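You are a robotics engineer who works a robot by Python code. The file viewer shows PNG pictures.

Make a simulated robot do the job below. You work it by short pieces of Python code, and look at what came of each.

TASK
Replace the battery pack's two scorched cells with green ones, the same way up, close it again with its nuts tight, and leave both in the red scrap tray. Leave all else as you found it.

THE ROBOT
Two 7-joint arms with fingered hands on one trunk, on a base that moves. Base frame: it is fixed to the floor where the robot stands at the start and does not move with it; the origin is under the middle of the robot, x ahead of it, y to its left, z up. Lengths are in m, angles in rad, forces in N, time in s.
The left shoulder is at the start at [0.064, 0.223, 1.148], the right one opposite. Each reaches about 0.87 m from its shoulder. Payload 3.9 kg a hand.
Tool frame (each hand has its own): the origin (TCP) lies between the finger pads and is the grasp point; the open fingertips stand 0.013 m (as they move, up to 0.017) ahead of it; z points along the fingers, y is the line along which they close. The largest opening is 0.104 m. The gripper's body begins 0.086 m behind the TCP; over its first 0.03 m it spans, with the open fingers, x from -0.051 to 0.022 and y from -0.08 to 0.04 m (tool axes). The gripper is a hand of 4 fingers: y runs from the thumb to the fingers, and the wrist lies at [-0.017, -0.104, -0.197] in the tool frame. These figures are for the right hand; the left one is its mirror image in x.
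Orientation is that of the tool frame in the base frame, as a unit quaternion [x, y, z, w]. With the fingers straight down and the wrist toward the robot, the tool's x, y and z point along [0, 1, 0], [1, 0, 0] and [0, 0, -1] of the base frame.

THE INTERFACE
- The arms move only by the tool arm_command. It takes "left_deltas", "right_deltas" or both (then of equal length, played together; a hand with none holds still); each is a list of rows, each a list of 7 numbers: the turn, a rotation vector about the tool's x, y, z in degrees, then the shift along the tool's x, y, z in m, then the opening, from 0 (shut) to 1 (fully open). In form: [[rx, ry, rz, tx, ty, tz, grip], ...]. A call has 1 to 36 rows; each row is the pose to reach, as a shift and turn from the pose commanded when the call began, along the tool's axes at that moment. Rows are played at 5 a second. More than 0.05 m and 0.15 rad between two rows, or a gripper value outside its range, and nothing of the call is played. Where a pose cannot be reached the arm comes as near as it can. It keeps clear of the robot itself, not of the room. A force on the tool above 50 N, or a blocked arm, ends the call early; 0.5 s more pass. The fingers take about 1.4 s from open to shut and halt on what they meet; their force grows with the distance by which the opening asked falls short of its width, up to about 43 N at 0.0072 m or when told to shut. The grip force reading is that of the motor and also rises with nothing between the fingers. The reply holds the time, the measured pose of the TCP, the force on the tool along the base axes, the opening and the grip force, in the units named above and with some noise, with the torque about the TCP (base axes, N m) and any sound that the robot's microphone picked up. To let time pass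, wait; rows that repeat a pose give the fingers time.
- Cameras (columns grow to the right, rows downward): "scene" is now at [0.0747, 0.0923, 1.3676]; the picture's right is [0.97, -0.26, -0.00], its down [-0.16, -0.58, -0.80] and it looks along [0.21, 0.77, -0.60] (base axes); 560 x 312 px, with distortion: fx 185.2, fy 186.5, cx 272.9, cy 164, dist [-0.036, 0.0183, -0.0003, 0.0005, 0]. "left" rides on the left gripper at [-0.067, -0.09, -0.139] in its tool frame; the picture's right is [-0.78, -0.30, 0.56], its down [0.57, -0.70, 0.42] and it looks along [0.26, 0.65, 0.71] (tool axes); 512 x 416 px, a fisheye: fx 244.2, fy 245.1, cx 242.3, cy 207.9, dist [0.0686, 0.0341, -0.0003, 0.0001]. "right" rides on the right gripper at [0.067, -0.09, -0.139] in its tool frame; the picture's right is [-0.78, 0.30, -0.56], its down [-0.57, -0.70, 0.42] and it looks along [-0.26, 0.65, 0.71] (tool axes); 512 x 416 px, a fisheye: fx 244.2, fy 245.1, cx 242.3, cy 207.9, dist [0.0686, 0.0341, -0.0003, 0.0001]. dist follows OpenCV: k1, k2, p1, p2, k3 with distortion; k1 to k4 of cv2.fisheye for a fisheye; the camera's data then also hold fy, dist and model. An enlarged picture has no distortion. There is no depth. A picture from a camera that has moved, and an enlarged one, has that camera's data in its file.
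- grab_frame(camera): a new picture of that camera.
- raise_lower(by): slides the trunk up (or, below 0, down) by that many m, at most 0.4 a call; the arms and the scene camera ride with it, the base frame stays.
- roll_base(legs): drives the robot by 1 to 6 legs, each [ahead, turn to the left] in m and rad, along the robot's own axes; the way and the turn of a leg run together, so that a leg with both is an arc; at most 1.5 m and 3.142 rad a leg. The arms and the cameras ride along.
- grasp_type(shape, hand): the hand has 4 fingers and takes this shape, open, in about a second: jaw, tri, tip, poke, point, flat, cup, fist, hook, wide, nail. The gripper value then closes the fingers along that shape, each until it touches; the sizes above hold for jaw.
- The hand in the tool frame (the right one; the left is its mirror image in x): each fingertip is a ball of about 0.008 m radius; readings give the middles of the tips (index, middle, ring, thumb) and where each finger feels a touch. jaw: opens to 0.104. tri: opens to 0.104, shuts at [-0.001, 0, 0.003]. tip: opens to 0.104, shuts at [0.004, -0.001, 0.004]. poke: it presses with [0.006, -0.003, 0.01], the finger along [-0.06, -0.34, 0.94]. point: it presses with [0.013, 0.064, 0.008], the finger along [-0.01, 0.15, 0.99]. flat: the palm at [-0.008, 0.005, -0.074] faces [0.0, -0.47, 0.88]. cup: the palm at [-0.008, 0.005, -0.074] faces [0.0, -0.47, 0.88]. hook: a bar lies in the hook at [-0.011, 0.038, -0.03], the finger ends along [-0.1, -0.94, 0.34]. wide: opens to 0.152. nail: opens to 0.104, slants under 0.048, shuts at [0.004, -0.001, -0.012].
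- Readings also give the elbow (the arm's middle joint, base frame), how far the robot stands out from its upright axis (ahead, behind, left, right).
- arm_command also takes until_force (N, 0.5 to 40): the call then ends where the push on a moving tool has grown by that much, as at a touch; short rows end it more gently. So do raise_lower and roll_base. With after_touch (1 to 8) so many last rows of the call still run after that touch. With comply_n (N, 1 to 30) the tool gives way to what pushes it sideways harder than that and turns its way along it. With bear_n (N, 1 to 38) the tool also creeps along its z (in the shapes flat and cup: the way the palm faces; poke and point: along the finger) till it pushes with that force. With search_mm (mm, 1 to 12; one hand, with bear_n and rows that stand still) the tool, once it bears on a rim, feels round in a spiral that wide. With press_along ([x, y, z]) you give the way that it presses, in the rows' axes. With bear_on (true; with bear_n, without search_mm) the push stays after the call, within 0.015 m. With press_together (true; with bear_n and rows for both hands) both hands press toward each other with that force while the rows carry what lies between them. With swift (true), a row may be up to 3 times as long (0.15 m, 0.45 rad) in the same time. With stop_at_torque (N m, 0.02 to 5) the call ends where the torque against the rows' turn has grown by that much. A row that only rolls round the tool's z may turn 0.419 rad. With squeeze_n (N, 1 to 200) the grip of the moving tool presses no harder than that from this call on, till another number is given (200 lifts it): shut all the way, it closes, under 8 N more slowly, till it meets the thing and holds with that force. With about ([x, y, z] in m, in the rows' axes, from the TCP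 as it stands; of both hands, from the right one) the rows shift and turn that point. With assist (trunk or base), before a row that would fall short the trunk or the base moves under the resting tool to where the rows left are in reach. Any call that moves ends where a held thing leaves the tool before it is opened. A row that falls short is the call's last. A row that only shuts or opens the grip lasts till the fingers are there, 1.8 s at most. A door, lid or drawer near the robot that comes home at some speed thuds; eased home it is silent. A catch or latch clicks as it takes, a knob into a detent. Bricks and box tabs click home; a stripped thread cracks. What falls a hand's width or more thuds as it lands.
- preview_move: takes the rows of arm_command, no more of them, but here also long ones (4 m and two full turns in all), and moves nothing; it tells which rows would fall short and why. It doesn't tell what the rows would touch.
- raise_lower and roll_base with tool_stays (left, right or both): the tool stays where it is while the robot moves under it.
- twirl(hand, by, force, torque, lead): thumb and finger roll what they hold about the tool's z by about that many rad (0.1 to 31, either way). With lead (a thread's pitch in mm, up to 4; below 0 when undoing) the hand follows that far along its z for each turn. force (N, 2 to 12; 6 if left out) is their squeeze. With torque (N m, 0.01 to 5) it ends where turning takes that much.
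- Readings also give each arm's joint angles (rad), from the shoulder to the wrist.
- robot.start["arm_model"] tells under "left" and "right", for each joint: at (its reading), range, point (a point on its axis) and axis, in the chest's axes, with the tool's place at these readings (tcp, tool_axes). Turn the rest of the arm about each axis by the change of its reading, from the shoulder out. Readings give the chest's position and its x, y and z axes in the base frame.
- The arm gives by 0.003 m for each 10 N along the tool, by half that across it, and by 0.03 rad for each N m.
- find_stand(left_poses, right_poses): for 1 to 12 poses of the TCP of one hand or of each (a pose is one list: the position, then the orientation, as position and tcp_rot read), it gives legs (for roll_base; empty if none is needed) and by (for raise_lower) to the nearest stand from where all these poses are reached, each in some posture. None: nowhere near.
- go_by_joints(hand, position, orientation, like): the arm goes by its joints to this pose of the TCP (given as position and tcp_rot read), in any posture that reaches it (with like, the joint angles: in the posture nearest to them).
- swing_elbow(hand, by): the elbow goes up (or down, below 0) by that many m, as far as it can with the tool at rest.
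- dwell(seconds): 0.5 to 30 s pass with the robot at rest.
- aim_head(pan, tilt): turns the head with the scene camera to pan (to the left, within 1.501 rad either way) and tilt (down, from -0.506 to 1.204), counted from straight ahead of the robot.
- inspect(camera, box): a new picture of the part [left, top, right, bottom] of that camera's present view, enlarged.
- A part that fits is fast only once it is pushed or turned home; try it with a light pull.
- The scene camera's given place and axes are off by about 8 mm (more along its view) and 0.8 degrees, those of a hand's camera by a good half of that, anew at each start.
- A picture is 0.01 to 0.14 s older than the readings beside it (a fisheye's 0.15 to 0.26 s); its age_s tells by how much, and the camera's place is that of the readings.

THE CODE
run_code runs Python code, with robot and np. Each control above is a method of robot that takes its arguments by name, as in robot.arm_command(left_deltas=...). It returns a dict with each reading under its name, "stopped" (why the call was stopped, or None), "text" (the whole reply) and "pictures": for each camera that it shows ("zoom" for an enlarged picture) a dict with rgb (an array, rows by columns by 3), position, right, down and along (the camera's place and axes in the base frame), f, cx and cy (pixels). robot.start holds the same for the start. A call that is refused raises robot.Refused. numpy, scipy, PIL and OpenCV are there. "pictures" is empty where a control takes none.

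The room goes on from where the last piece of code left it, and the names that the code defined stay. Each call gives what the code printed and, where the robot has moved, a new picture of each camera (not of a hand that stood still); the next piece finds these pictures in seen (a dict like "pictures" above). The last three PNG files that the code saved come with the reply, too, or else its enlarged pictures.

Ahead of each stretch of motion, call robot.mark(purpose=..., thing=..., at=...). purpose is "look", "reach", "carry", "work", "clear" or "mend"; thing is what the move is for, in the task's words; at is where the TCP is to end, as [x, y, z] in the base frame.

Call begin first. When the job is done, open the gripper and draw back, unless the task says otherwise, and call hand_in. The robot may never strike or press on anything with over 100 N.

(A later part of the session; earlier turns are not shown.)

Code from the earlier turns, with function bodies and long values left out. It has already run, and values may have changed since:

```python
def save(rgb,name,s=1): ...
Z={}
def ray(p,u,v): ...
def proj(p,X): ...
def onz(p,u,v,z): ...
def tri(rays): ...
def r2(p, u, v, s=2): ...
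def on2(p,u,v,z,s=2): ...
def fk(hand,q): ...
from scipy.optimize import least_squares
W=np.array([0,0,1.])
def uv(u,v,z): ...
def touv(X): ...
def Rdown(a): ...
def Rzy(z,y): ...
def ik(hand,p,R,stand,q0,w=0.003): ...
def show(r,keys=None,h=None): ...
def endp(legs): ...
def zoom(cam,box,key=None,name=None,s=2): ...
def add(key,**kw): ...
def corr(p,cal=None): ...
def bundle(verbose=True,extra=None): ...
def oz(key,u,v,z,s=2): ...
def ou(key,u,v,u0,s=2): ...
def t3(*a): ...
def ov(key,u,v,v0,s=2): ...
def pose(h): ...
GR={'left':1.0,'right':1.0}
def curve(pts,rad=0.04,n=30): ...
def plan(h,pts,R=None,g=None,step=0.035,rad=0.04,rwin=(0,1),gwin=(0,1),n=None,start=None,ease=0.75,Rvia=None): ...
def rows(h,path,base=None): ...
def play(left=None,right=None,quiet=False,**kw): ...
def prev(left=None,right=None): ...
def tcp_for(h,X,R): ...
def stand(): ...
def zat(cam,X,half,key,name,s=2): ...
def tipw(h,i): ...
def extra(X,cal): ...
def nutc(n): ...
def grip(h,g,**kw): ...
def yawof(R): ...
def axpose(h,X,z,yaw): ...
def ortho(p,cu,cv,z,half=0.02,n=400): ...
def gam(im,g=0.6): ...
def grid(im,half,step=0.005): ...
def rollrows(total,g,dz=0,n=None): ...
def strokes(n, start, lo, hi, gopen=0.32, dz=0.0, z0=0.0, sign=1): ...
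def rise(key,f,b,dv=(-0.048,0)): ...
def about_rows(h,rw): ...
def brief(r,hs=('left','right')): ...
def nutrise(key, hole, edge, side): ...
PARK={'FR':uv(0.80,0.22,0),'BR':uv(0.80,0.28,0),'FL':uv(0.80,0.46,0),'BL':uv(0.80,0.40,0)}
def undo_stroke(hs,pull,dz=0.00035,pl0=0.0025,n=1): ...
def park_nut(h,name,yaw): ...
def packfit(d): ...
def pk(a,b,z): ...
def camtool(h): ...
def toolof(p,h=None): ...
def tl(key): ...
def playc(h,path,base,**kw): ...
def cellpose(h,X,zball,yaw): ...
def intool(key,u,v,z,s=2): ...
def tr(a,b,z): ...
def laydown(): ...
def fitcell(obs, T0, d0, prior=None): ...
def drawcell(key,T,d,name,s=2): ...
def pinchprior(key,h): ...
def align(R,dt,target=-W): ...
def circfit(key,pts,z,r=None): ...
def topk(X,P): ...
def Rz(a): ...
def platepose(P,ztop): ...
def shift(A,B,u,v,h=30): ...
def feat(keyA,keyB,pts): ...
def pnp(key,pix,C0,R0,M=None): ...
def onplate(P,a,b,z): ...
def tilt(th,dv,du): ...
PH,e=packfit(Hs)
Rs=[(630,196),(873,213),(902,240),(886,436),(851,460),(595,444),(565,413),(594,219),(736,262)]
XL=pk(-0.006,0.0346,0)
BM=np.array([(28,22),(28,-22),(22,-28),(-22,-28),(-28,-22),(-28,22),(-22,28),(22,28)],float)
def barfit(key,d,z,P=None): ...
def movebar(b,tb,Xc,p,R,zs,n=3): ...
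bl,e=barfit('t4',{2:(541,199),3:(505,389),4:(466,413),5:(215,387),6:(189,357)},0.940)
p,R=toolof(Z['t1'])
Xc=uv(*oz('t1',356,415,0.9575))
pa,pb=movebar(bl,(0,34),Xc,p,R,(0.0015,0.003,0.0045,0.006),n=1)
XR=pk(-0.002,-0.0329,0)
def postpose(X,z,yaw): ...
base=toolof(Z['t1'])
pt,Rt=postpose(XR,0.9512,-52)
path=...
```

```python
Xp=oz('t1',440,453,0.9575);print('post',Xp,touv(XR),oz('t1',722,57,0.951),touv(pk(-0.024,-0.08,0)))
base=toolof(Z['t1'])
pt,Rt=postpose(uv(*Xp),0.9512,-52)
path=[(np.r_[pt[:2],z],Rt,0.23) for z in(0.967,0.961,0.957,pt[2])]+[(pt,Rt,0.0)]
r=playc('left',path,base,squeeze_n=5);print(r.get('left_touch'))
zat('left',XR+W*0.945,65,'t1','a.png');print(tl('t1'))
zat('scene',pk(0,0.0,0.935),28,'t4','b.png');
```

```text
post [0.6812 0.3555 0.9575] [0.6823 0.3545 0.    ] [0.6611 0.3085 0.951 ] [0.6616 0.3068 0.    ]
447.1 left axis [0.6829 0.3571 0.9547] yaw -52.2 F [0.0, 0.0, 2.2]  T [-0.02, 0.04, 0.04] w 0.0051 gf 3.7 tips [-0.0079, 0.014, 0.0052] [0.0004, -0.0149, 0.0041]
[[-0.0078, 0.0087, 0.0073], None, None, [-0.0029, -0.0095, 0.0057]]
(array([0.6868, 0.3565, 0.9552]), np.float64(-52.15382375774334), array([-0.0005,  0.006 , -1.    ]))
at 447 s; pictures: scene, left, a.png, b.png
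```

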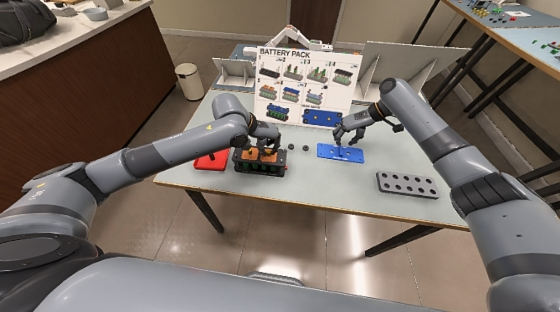

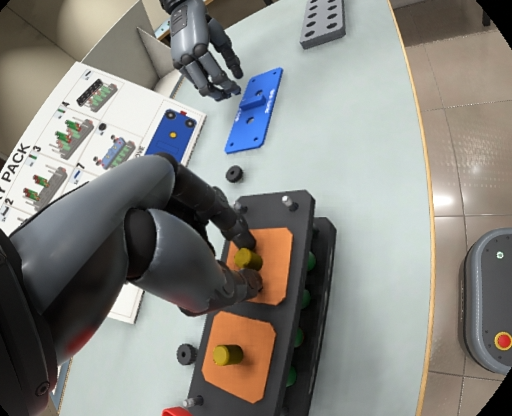

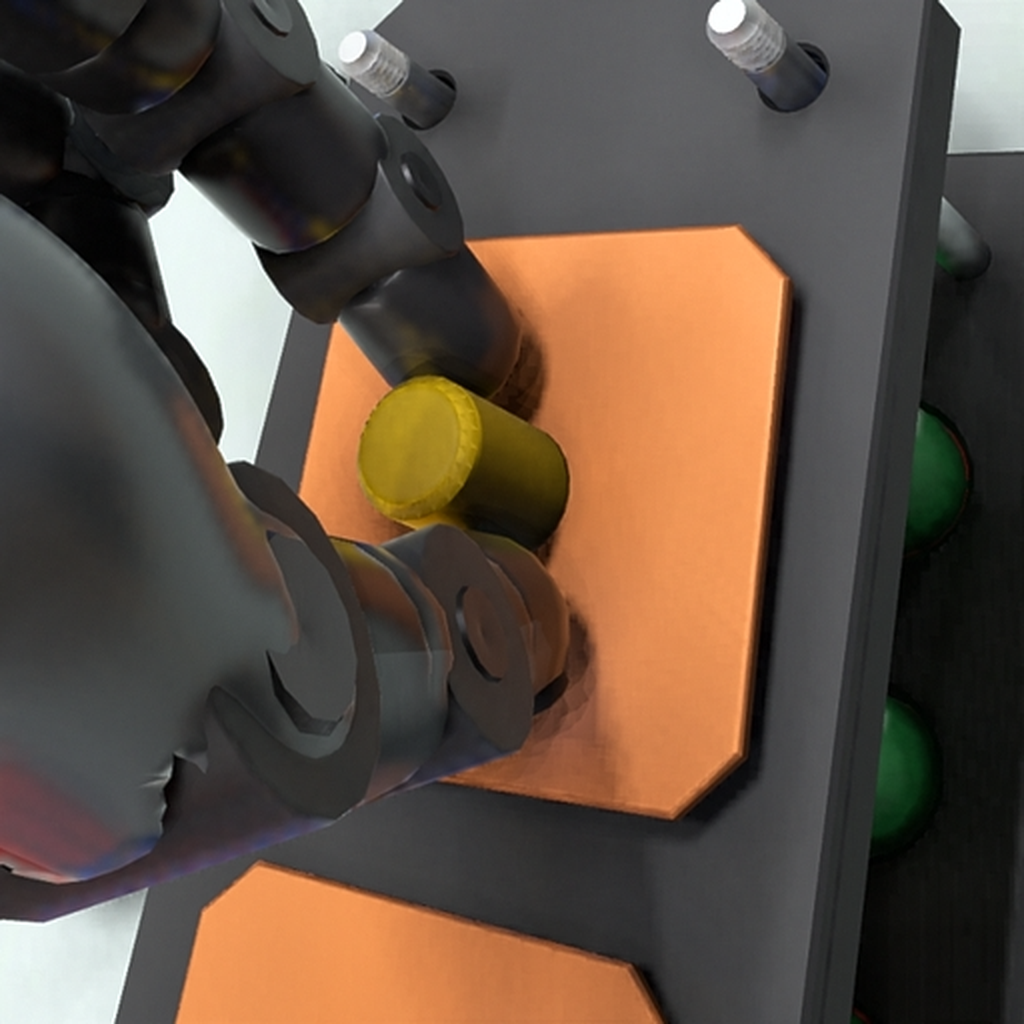

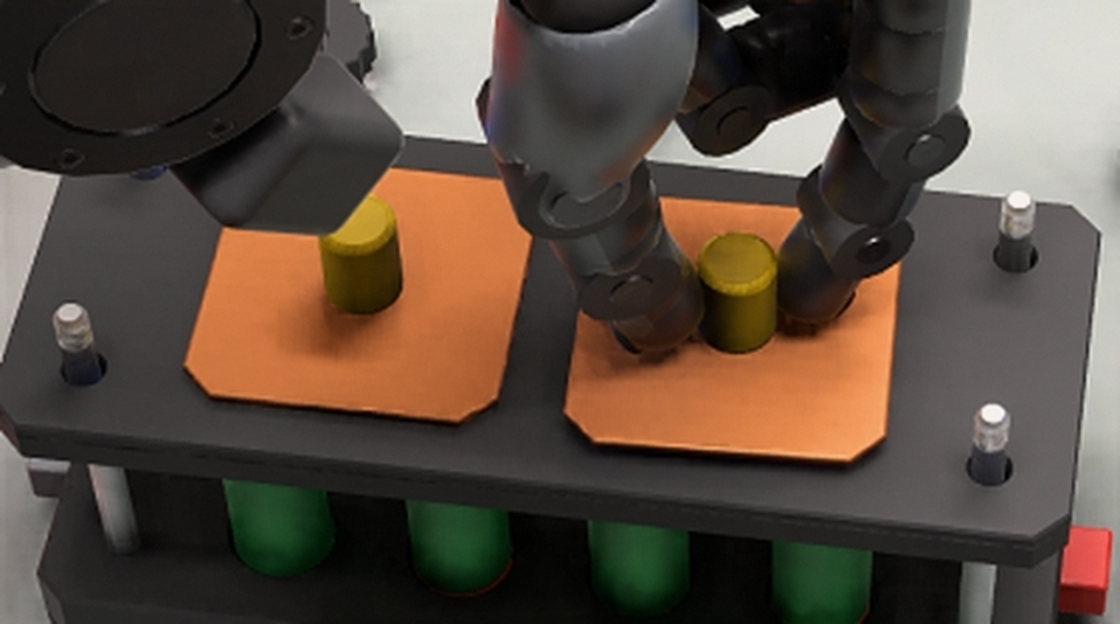

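```python
br,e=barfit('t4',{3:(885,437),4:(849,461),5:(594,443),6:(565,413)},0.940);print(br,e)
p,R=toolof(Z['t1'])
Xc=uv(*oz('t1',414,445,0.9575))
pa,pb=movebar(br,(0,-34),Xc,p,R,(),n=2)
pa=[(p+W*0.001,R,0.0)]+[(a+W*0.001,b,g) for a,b,g in pa]
r=playc('left',pa,(p,R));print(r.get('left_touch'))
zat('left',XR+W*0.945,65,'t1','a.png');print(tl('t1'))
zat('scene',pk(0,0.0,0.935),28,'t4','b.png');
```

```text
[ -2.0997 -32.7859   2.6346] 0.23410684244668456
448.2 left axis [0.6844 0.356  0.9547] yaw -54.3 F [0.1, -0.4, -1.1]  T [-0.02, -0.01, -0.01] w 0.0085 gf 4.5 tips [-0.008, 0.0124, 0.0037] [0.0012, -0.0138, 0.0028]
[[-0.0056, 0.0077, 0.0041], None, None, [-0.0019, -0.0073, 0.0041]]
(array([0.6886, 0.356 , 0.9551]), np.float64(-54.18819490835305), array([-0.0017,  0.0066, -1.    ]))
at 448 s; pictures: scene, left, a.png, b.png
```

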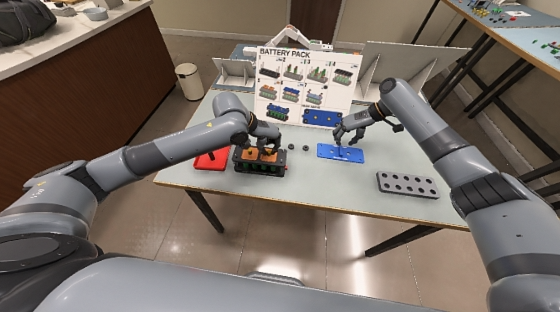

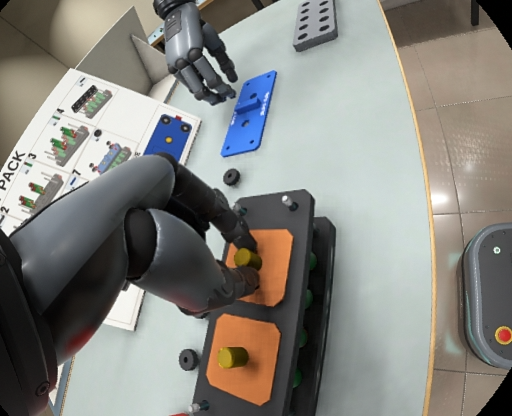

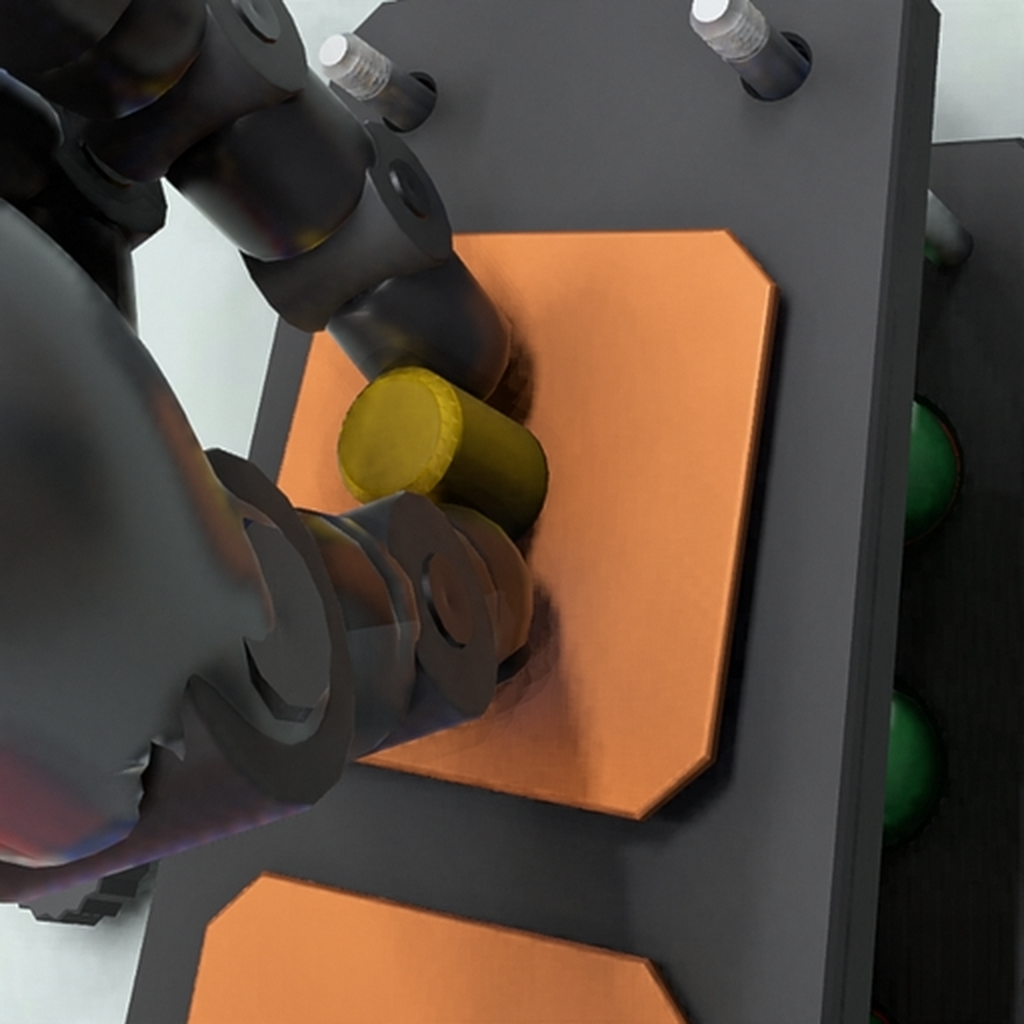

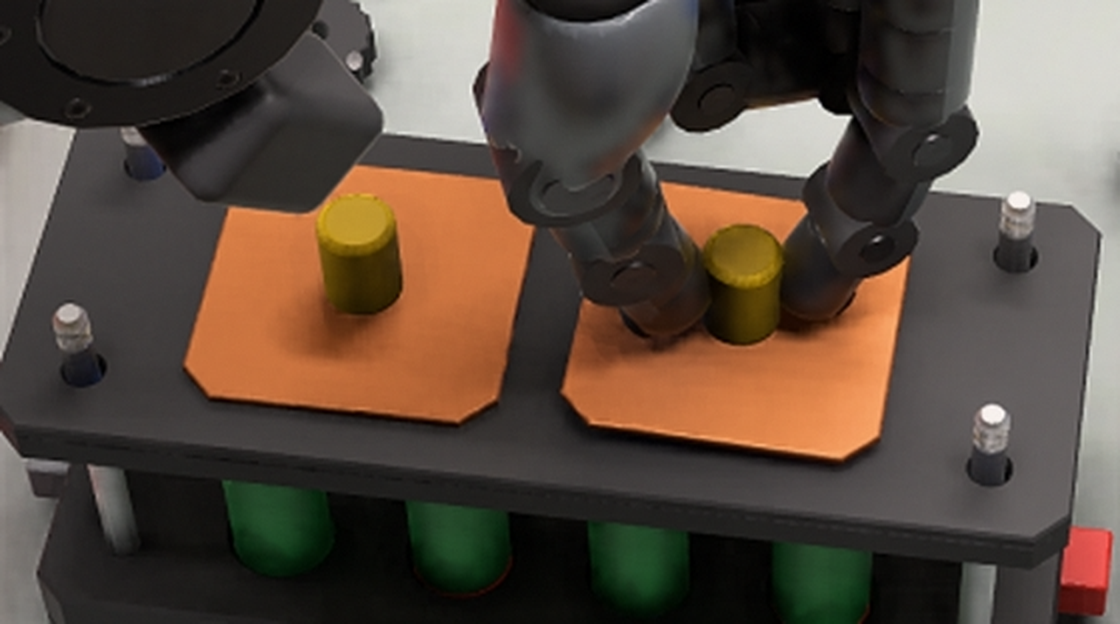

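```python
for nm,a,b in[(3,(879,437),(726,230)),(4,(842,460),(777,286)),(5,(589,422),(713,758)),(6,(562,393),(640,819))]:
    X,e=t3(('t4',)+a,('t1',)+b);print(nm,topk(X,PH),X[2],e[0])
print('FR hole',t3(('t4',990,469),('t1',775,66)))
br,e=barfit('t4',{3:(879,437),4:(842,460),5:(589,422),6:(562,393)},0.940);print(br,e)
p,R=toolof(Z['t1'])
Xc=uv(*oz('t1',392,435,0.9575))
pa,pb=movebar(br,(0,-33.8),Xc,p,R,(0.0015,0.003,0.0045,0.006),n=1)
r=playc('left',pa+pb,(p,R),until_force=2.5)
zat('left',XR+W*0.945,65,'t1','a.png');print(tl('t1'))
zat('scene',pk(0,0.0,0.935),28,'t4','b.png');
```

```text
3 [-19.8894 -60.6014] 0.9370671023302926 0.7505816790277502
4 [-25.6569 -54.7535] 0.9366161965149395 0.5097192405268821
5 [-24.3729 -10.2381] 0.9373324430040647 0.2888387079171909
6 [-16.4707  -4.1613] 0.9344184676007982 0.41904730171171944
FR hole (array([0.6637, 0.3063, 0.9341]), array([0.7923, 0.7923]))
[  0.1683 -33.6144  -2.241 ] 0.35630907820742763
450.0 left axis [0.6849 0.3552 0.9509] yaw -52.3 F [0.5, -0.3, 1.3]  T [-0.02, -0.03, -0.02] w 0.0088 gf 5.3 tips [-0.008, 0.0124, 0.0037] [-0.0008, -0.0133, 0.0032]
STOPPED stopped in row 5 (left hand): the force on the tool changed by as much as was asked; the commanded pose now lies on the row's line, as far along as the tool got
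(array([0.6876, 0.3555, 0.9517]), np.float64(-52.38556263058592), array([-0.0021,  0.0052, -1.    ]))
at 450 s; pictures: scene, a.png, b.png
```

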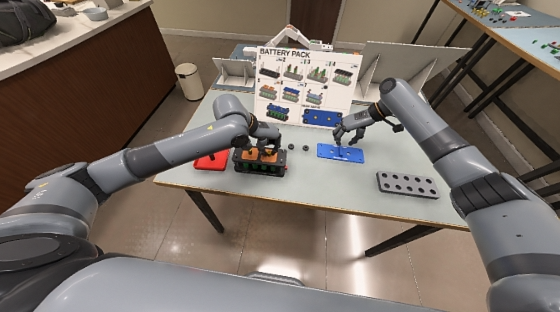

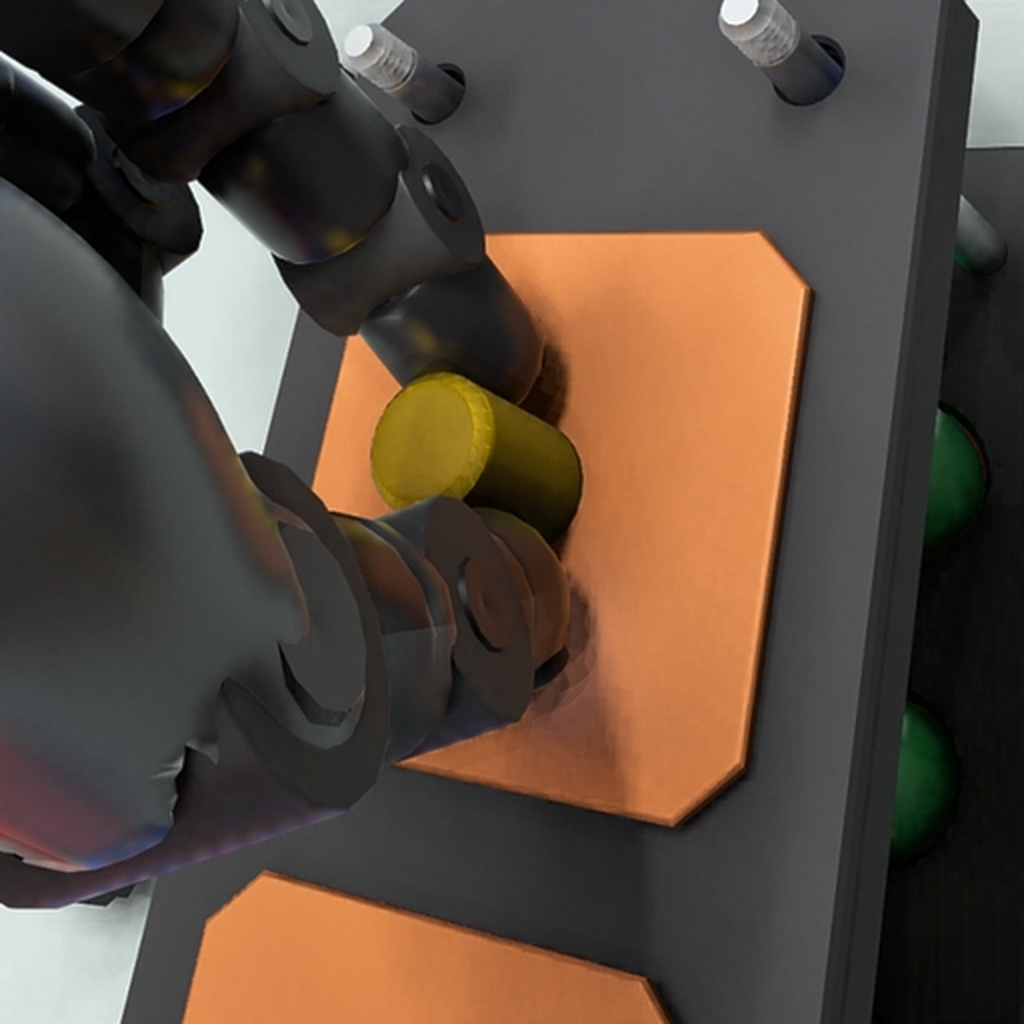

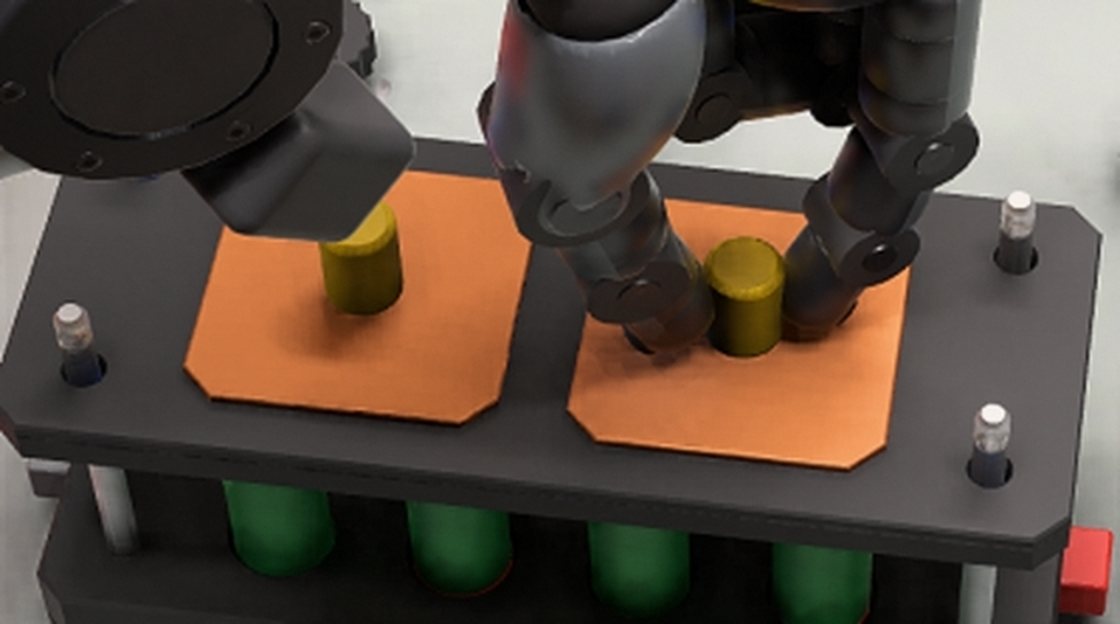

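```python
print(barfit('t4',{3:(886,445),4:(850,468),5:(596,440),6:(568,409)},0.9373))
LM=np.array([(-0.024,-0.08),(0.024,-0.08),(0,-0.034),(0,0.034)])
def lidfit(key,pix,z):
    B=np.array([oz(key,*q,z)[:2] for q in pix]);A=LM[:len(B)]
    def f(x):
        c,s=np.cos(x[2]),np.sin(x[2]);return (A@np.array([[c,s],[-s,c]])+x[:2]-B).ravel()
    s=least_squares(f,np.r_[B.mean(0),0]);return np.r_[s.x[:2],np.degrees(s.x[2])],np.abs(s.fun).max()*1000
for z in(0.865,0.866,0.867): print(z,lidfit('t2',[(316,562),(563,686),(577,368),(715,101)],z))
PL,_=lidfit('t2',[(316,562),(563,686),(577,368),(715,101)],0.866)
print({k:touv(v) for k,v in PARK.items()})
bR=toolof(Z['t2']);bL=toolof(Z['t1'])
ptR=uv(PL[0],PL[1],0.8802);RtR=Rdown(90+PL[2])
paR=plan('right',[ptR+W*0.02,ptR],RtR,0.21,step=0.008,rad=0.01,start=(bR[0],bR[1],0.26))
ptL,RtL=axpose('left',PARK['FL'],0.945,-90)
paL=[(bL[0],bL[1],0.25)]+plan('left',[bL[0]+W*0.04,np.r_[ptL[:2],0.985],ptL],RtL,0.34,rwin=(0.2,0.9),gwin=(0.3,0.9),rad=0.025,step=0.028,start=(bL[0],bL[1],0.25))
n=len(paL);paR=[(bR[0],bR[1],0.26)]+plan('right',[ptR+W*0.02,ptR],RtR,0.21,n=n-1,rad=0.01,start=(bR[0],bR[1],0.26))
robot.mark(purpose='reach',thing='lid',at=list(ptR))
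r=robot.arm_command(left_deltas=rows('left',paL,bL),right_deltas=rows('right',paR,bR));brief(r);GR['left']=0.34;GR['right']=0.21
zoom('right',[105,215,265,405],'t2','a.png');print(tl('t2'))
zat('scene',pk(0,0.0,0.935),28,'t4','b.png')
zat('left',pk(0,0.0,0.935),75,'t1','c.png');
```

```text
(array([ -0.4163, -33.9247,  -0.061 ]), np.float64(0.22844285082759797))
0.865 (array([ 0.8024,  0.075 , -1.2166]), np.float64(0.8084821115747626))
0.866 (array([ 0.8021,  0.0747, -1.2166]), np.float64(1.1760948753289786))
0.867 (array([ 0.8018,  0.0745, -1.2166]), np.float64(1.5437077227983402))
{'FR': array([0.7993, 0.2209, 0.8727]), 'BR': array([0.8005, 0.2805, 0.873 ]), 'FL': array([0.7991, 0.4638, 0.8733]), 'BL': array([0.8006, 0.4021, 0.8727])}
453.7 left axis [0.7995 0.4649 0.9446] yaw -90.2 F [-0.4, 0.8, -0.2]  T [0.01, -0.01, 0.01] w 0.0348 gf 0.1 tips [-0.0084, 0.0242, 0.0039] [-0.0009, -0.0257, 0.0034]
453.7 right axis [0.7995 0.0755 0.8803] yaw 88.9 F [-0.1, 0.1, 0.1]  T [-0.02, -0.01, 0.0] w 0.0223 gf 0.1 tips [0.0077, 0.0188, 0.0037] [-0.0001, -0.0207, 0.0032]
(array([0.8024, 0.0745, 0.8809]), np.float64(88.7536331597514), array([ 0.0011, -0.0009, -1.    ]))
at 454 s; pictures: scene, right, left, a.png, b.png, c.png
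```

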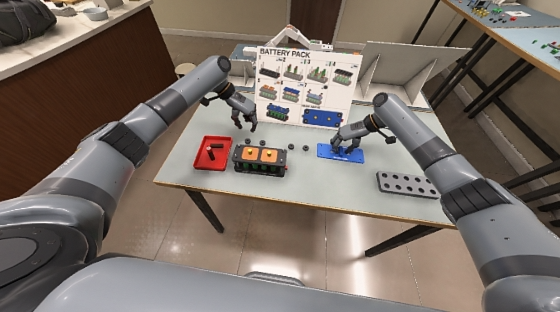

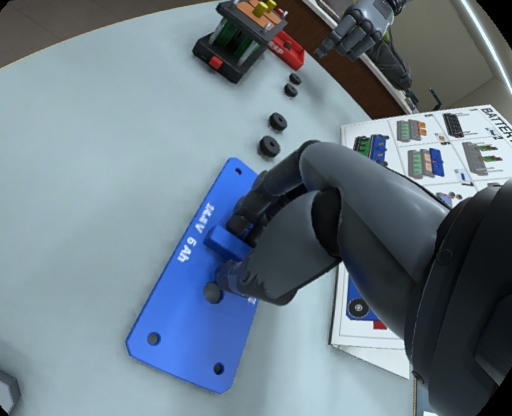

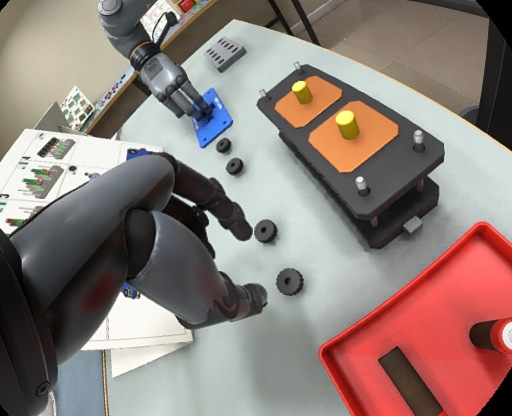

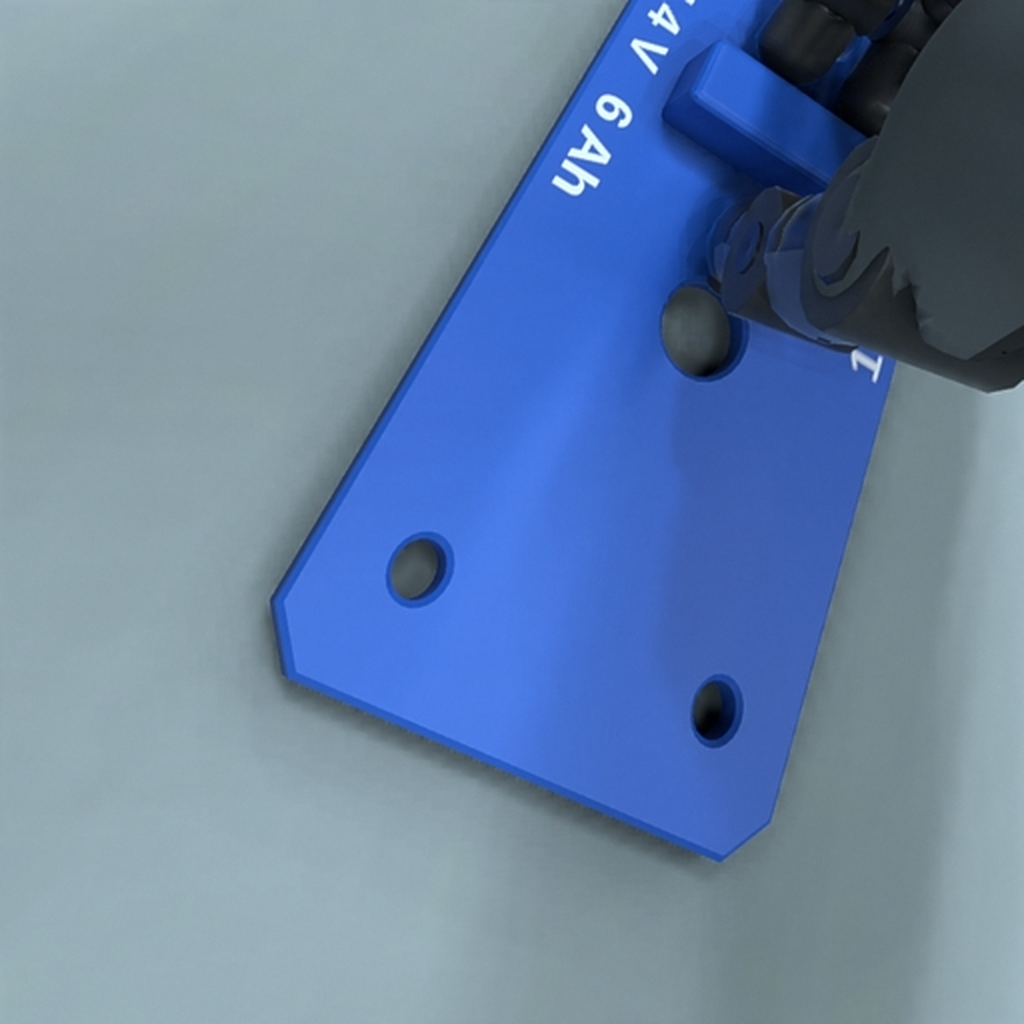

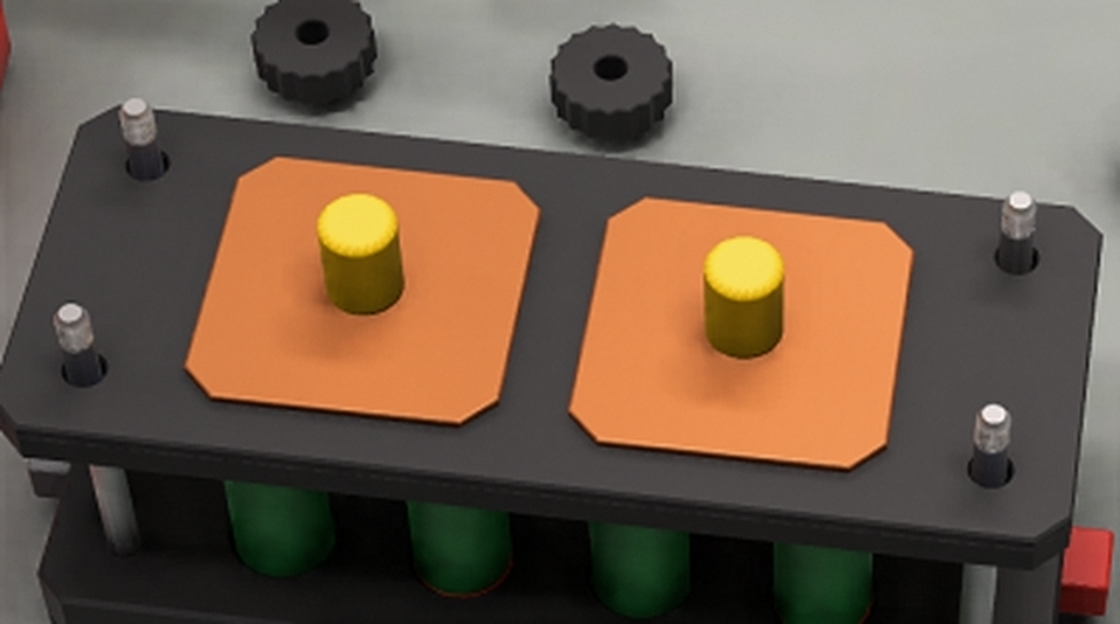

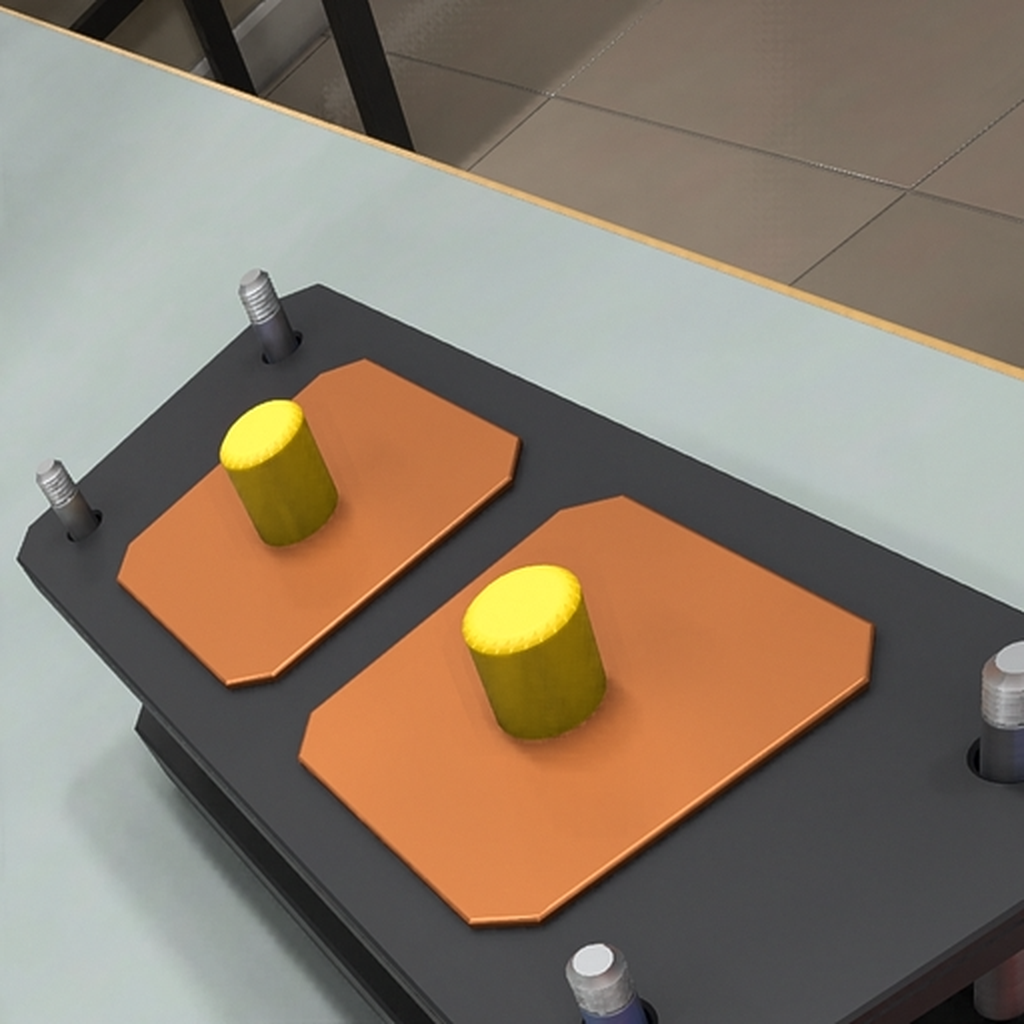

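```python
pairs=[('L0',(277,157),(471,921)),('L1',(516,182),(300,755)),('L3',(498,400),(560,510)),('L4',(459,422),(622,496)),('L5',(210,396),(873,624)),('L6',(186,366),(868,677)),('L7',(237,177),(539,919)),
('R0',(646,198),(228,683)),('R1',(885,222),(118,579)),('R4',(850,468),(365,360)),('R5',(597,440),(520,437)),('R6',(569,409),(514,477)),('R7',(608,218),(274,679)),('BRhole',(1017,257),(84,525)),('FRhole',(991,469),(282,347)),('postL',(358,224),(521,607)),('postR',(744,266),(262,432))]
for nm,a,b in pairs:
    X,e=t3(('t4',)+a,('t1',)+b);print(nm,np.round(topk(X,PH),1),round(X[2],4),round(e[0],2))
save(Z['lidg']['rgb'],'a.png',2)
```

```text
L0 [28.9 56. ] 0.9367 0.83
L1 [28.8 11.9] 0.9367 0.65
L3 [-20.7   6.2] 0.9367 0.89
L4 [-26.4  12. ] 0.9367 0.87
L5 [-26.8  55.9] 0.9366 0.9
L6 [-21.1  61.6] 0.9368 0.74
L7 [23.1 62.1] 0.9368 0.9
R0 [ 28.5 -12.2] 0.9367 0.69
R1 [ 28.8 -55.9] 0.9368 0.63
R4 [-26.8 -56.4] 0.9365 0.8
R5 [-27.1 -12.3] 0.9368 0.82
R6 [-21.4  -6.2] 0.9368 0.53
R7 [23.1 -6. ] 0.9363 0.69
BRhole [ 25.4 -80.5] 0.9351 0.78
FRhole [-22.6 -80.5] 0.9351 0.72
postL [ 1. 34.] 0.954 0.77
postR [  0.7 -33.9] 0.9543 0.6
at 454 s; pictures: a.png
```

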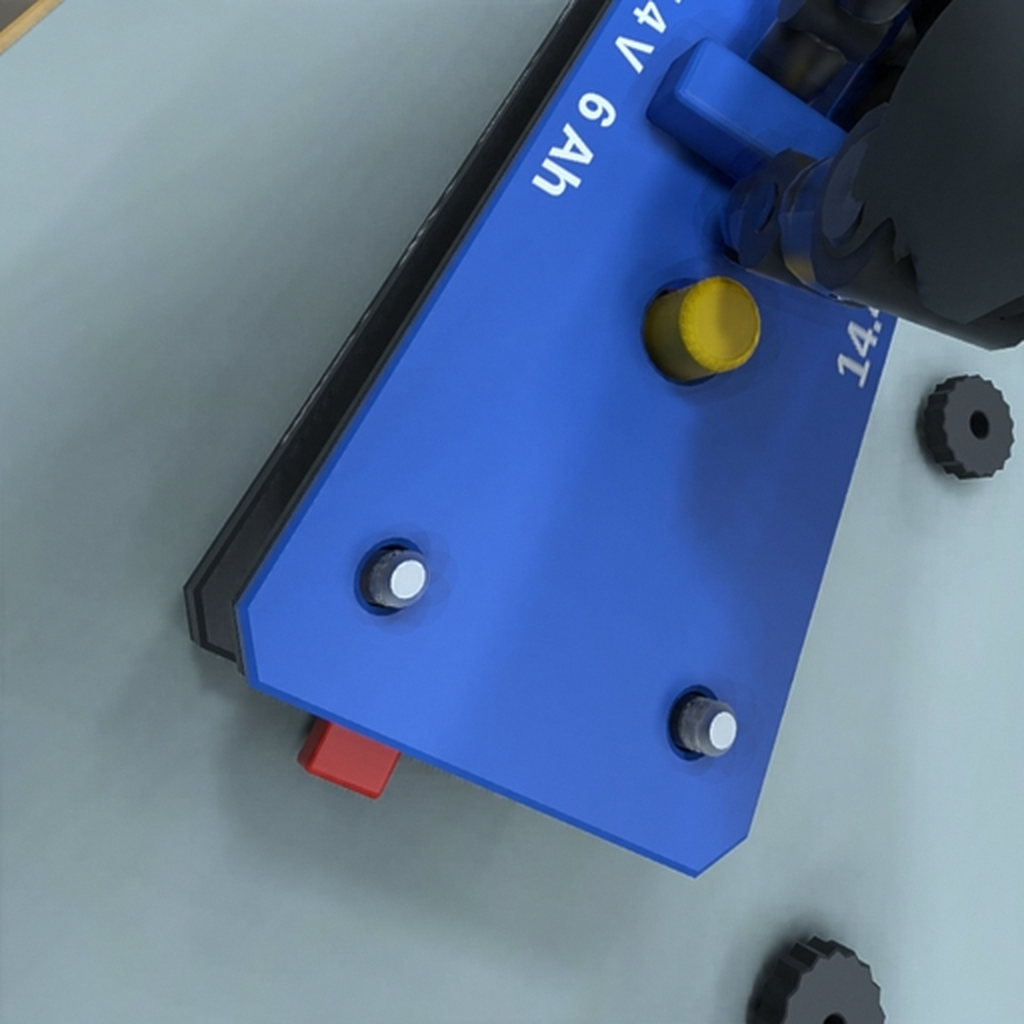

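```python
LQ=[(419,569),(717,710),(704,332),(273,599),(286,676),(722,861),(771,823)]
for z in(0.864,0.865,0.866): print(z,lidfit('t2',LQ[:3],z))
LG=[(391,576),(696,723),(686,331),(236,605),(251,686),(695,877),(747,838)]
for z in(0.941,0.942,0.943,0.9435): print(z,lidfit('lidg',LG[:3],z))
print(tl('t2'),tl('lidg'))
print(oz('lidg',408,579,0.951),oz('lidg',722,731,0.951))
```

```text
0.864 (array([ 0.8036,  0.0758, -1.2558]), np.float64(0.434456915994863))
0.865 (array([ 0.8032,  0.0756, -1.2559]), np.float64(0.28246295796944404))
0.866 (array([ 0.8028,  0.0755, -1.2558]), np.float64(0.47799195202110484))
0.941 (array([0.6845, 0.3872, 1.7128]), np.float64(0.42950545959818953))
0.942 (array([0.6841, 0.3871, 1.7129]), np.float64(0.2696451013535217))
0.943 (array([0.6838, 0.3869, 1.713 ]), np.float64(0.2263746789779586))
0.9435 (array([0.6836, 0.3868, 1.7129]), np.float64(0.2896474222947032))
(array([0.8024, 0.0745, 0.8809]), np.float64(88.7536331597514), array([ 0.0011, -0.0009, -1.    ])) (array([0.6866, 0.3882, 0.9567]), np.float64(91.7177650677586), array([-0.0008, -0.0052, -1.    ]))
[0.6624 0.3063 0.951 ] [0.71   0.3075 0.951 ]
at 454 s; pictures: none, as the robot has not moved
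```

```python
GR['right']=0
r=robot.arm_command(right_deltas=[[0,0,0,-0.0008,0.001,0.0024,0.19],[0,0,0,-0.0008,0.001,0.0024,0]],squeeze_n=6);brief(r,['right']);print(r.get('right_touch'),r['right_fingertips'])
zoom('right',[105,215,265,405],'t2','a.png');print(tl('t2'))
LQ1=feat('t2','t2',LQ)
```

```text
454.9 right axis [0.7987 0.0757 0.8796] yaw 88.9 F [0.7, -0.7, 2.7]  T [-0.05, -0.05, 0.03] w 0.0116 gf 5.9 tips [0.0076, 0.0141, 0.0041] [-0.0002, -0.0127, 0.0035]
[[0.0086, 0.0087, 0.004], [-0.011, 0.0081, 0.003], None, [0.0012, -0.0098, 0.0068]] [[0.0076, 0.0141, 0.0041], [-0.0113, 0.0143, 0.0033], [-0.0303, -0.0071, -0.0557], [-0.0002, -0.0127, 0.0035]]
(array([0.8032, 0.0768, 0.8796]), np.float64(88.80744660585486), array([ 0.0011, -0.002 , -1.    ]))
at 455 s; pictures: scene, right, a.png
```

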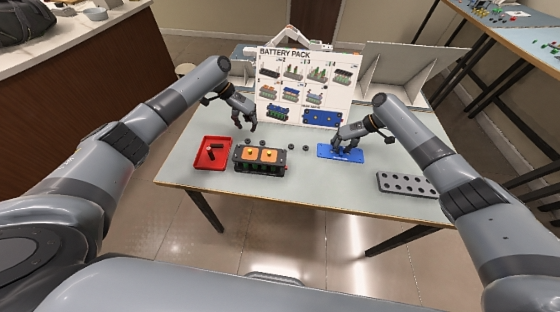

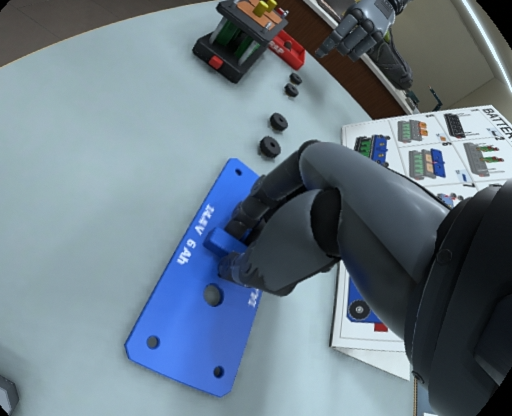

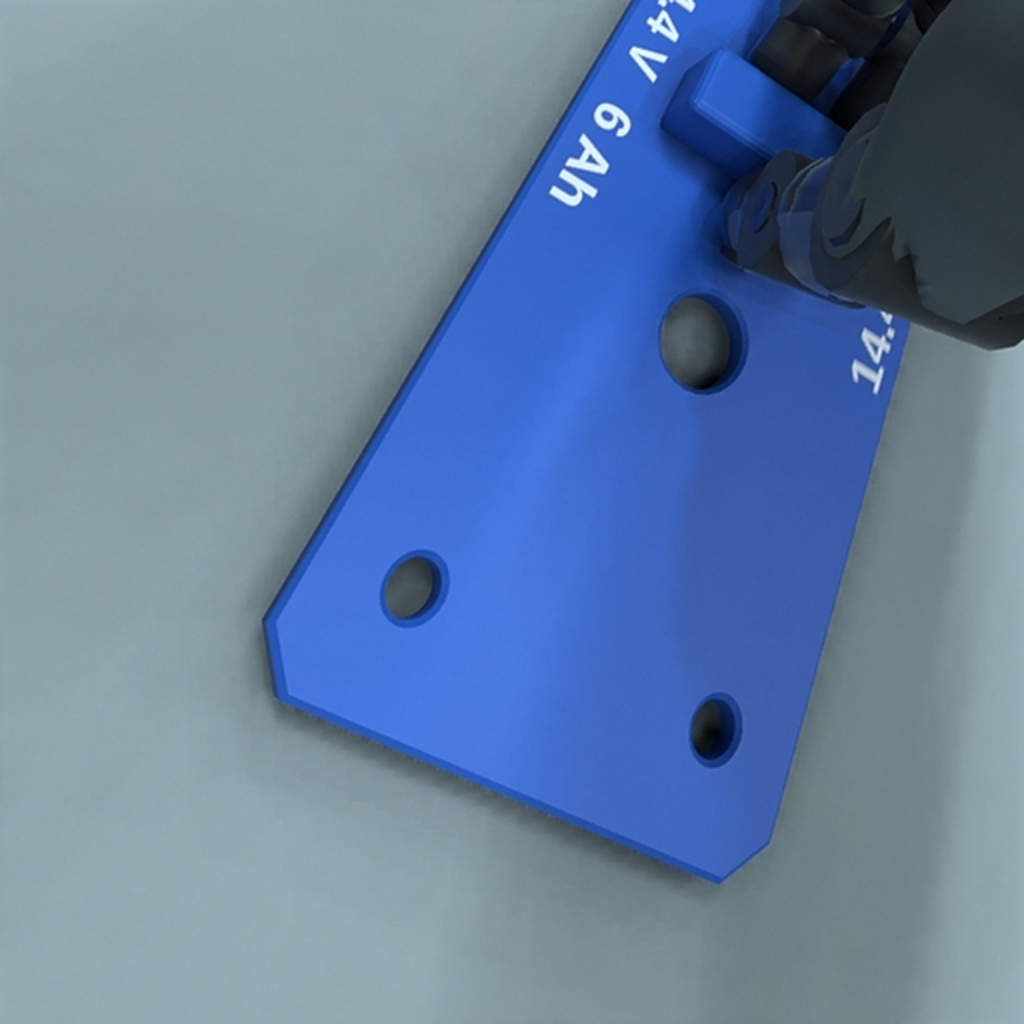

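```python
zoom('right',[190,140,270,220],'ld0b','b.png')
Z['ld0']=Z['t2']
LQ=[(414,588),(715,730),(703,342),(263,621),(276,696),(720,883),(769,843)]
for z in(0.864,0.865,0.866): print(z,lidfit('ld0',LQ[:3],z))
robot.mark(purpose='carry',thing='lid',at=list(pk(0,0,0.957)))
r=robot.arm_command(right_deltas=[[0,0,0,0,0,-z,0] for z in(0.003,0.008,0.014,0.020)]);brief(r,['right']);print(r.get('right_touch'))
zoom('right',[105,215,265,405],'t2','a.png');print(tl('t2'))
zoom('right',[190,140,270,220],'t3','c.png');
```

```text
0.864 (array([ 0.8043,  0.076 , -1.1954]), np.float64(0.2509536400011614))
0.865 (array([ 0.8039,  0.0758, -1.1955]), np.float64(0.1264945503722248))
0.866 (array([ 0.8035,  0.0756, -1.1954]), np.float64(0.32455856815882117))
456.1 right axis [0.8008 0.0773 0.8987] yaw 88.9 F [-0.5, 0.0, -1.4]  T [-0.01, -0.01, -0.01] w 0.0107 gf 6.4 tips [0.0077, 0.0131, 0.0047] [-0.0002, -0.0127, 0.0035]
[[0.0078, 0.0068, 0.0043], [-0.0112, 0.0068, 0.0038], None, [-0.0002, -0.0079, 0.0041]]
(array([0.8031, 0.0759, 0.8996]), np.float64(88.7597312325956), array([ 0.0043, -0.0015, -1.    ]))
at 456 s; pictures: scene, right, b.png, a.png, c.png
```

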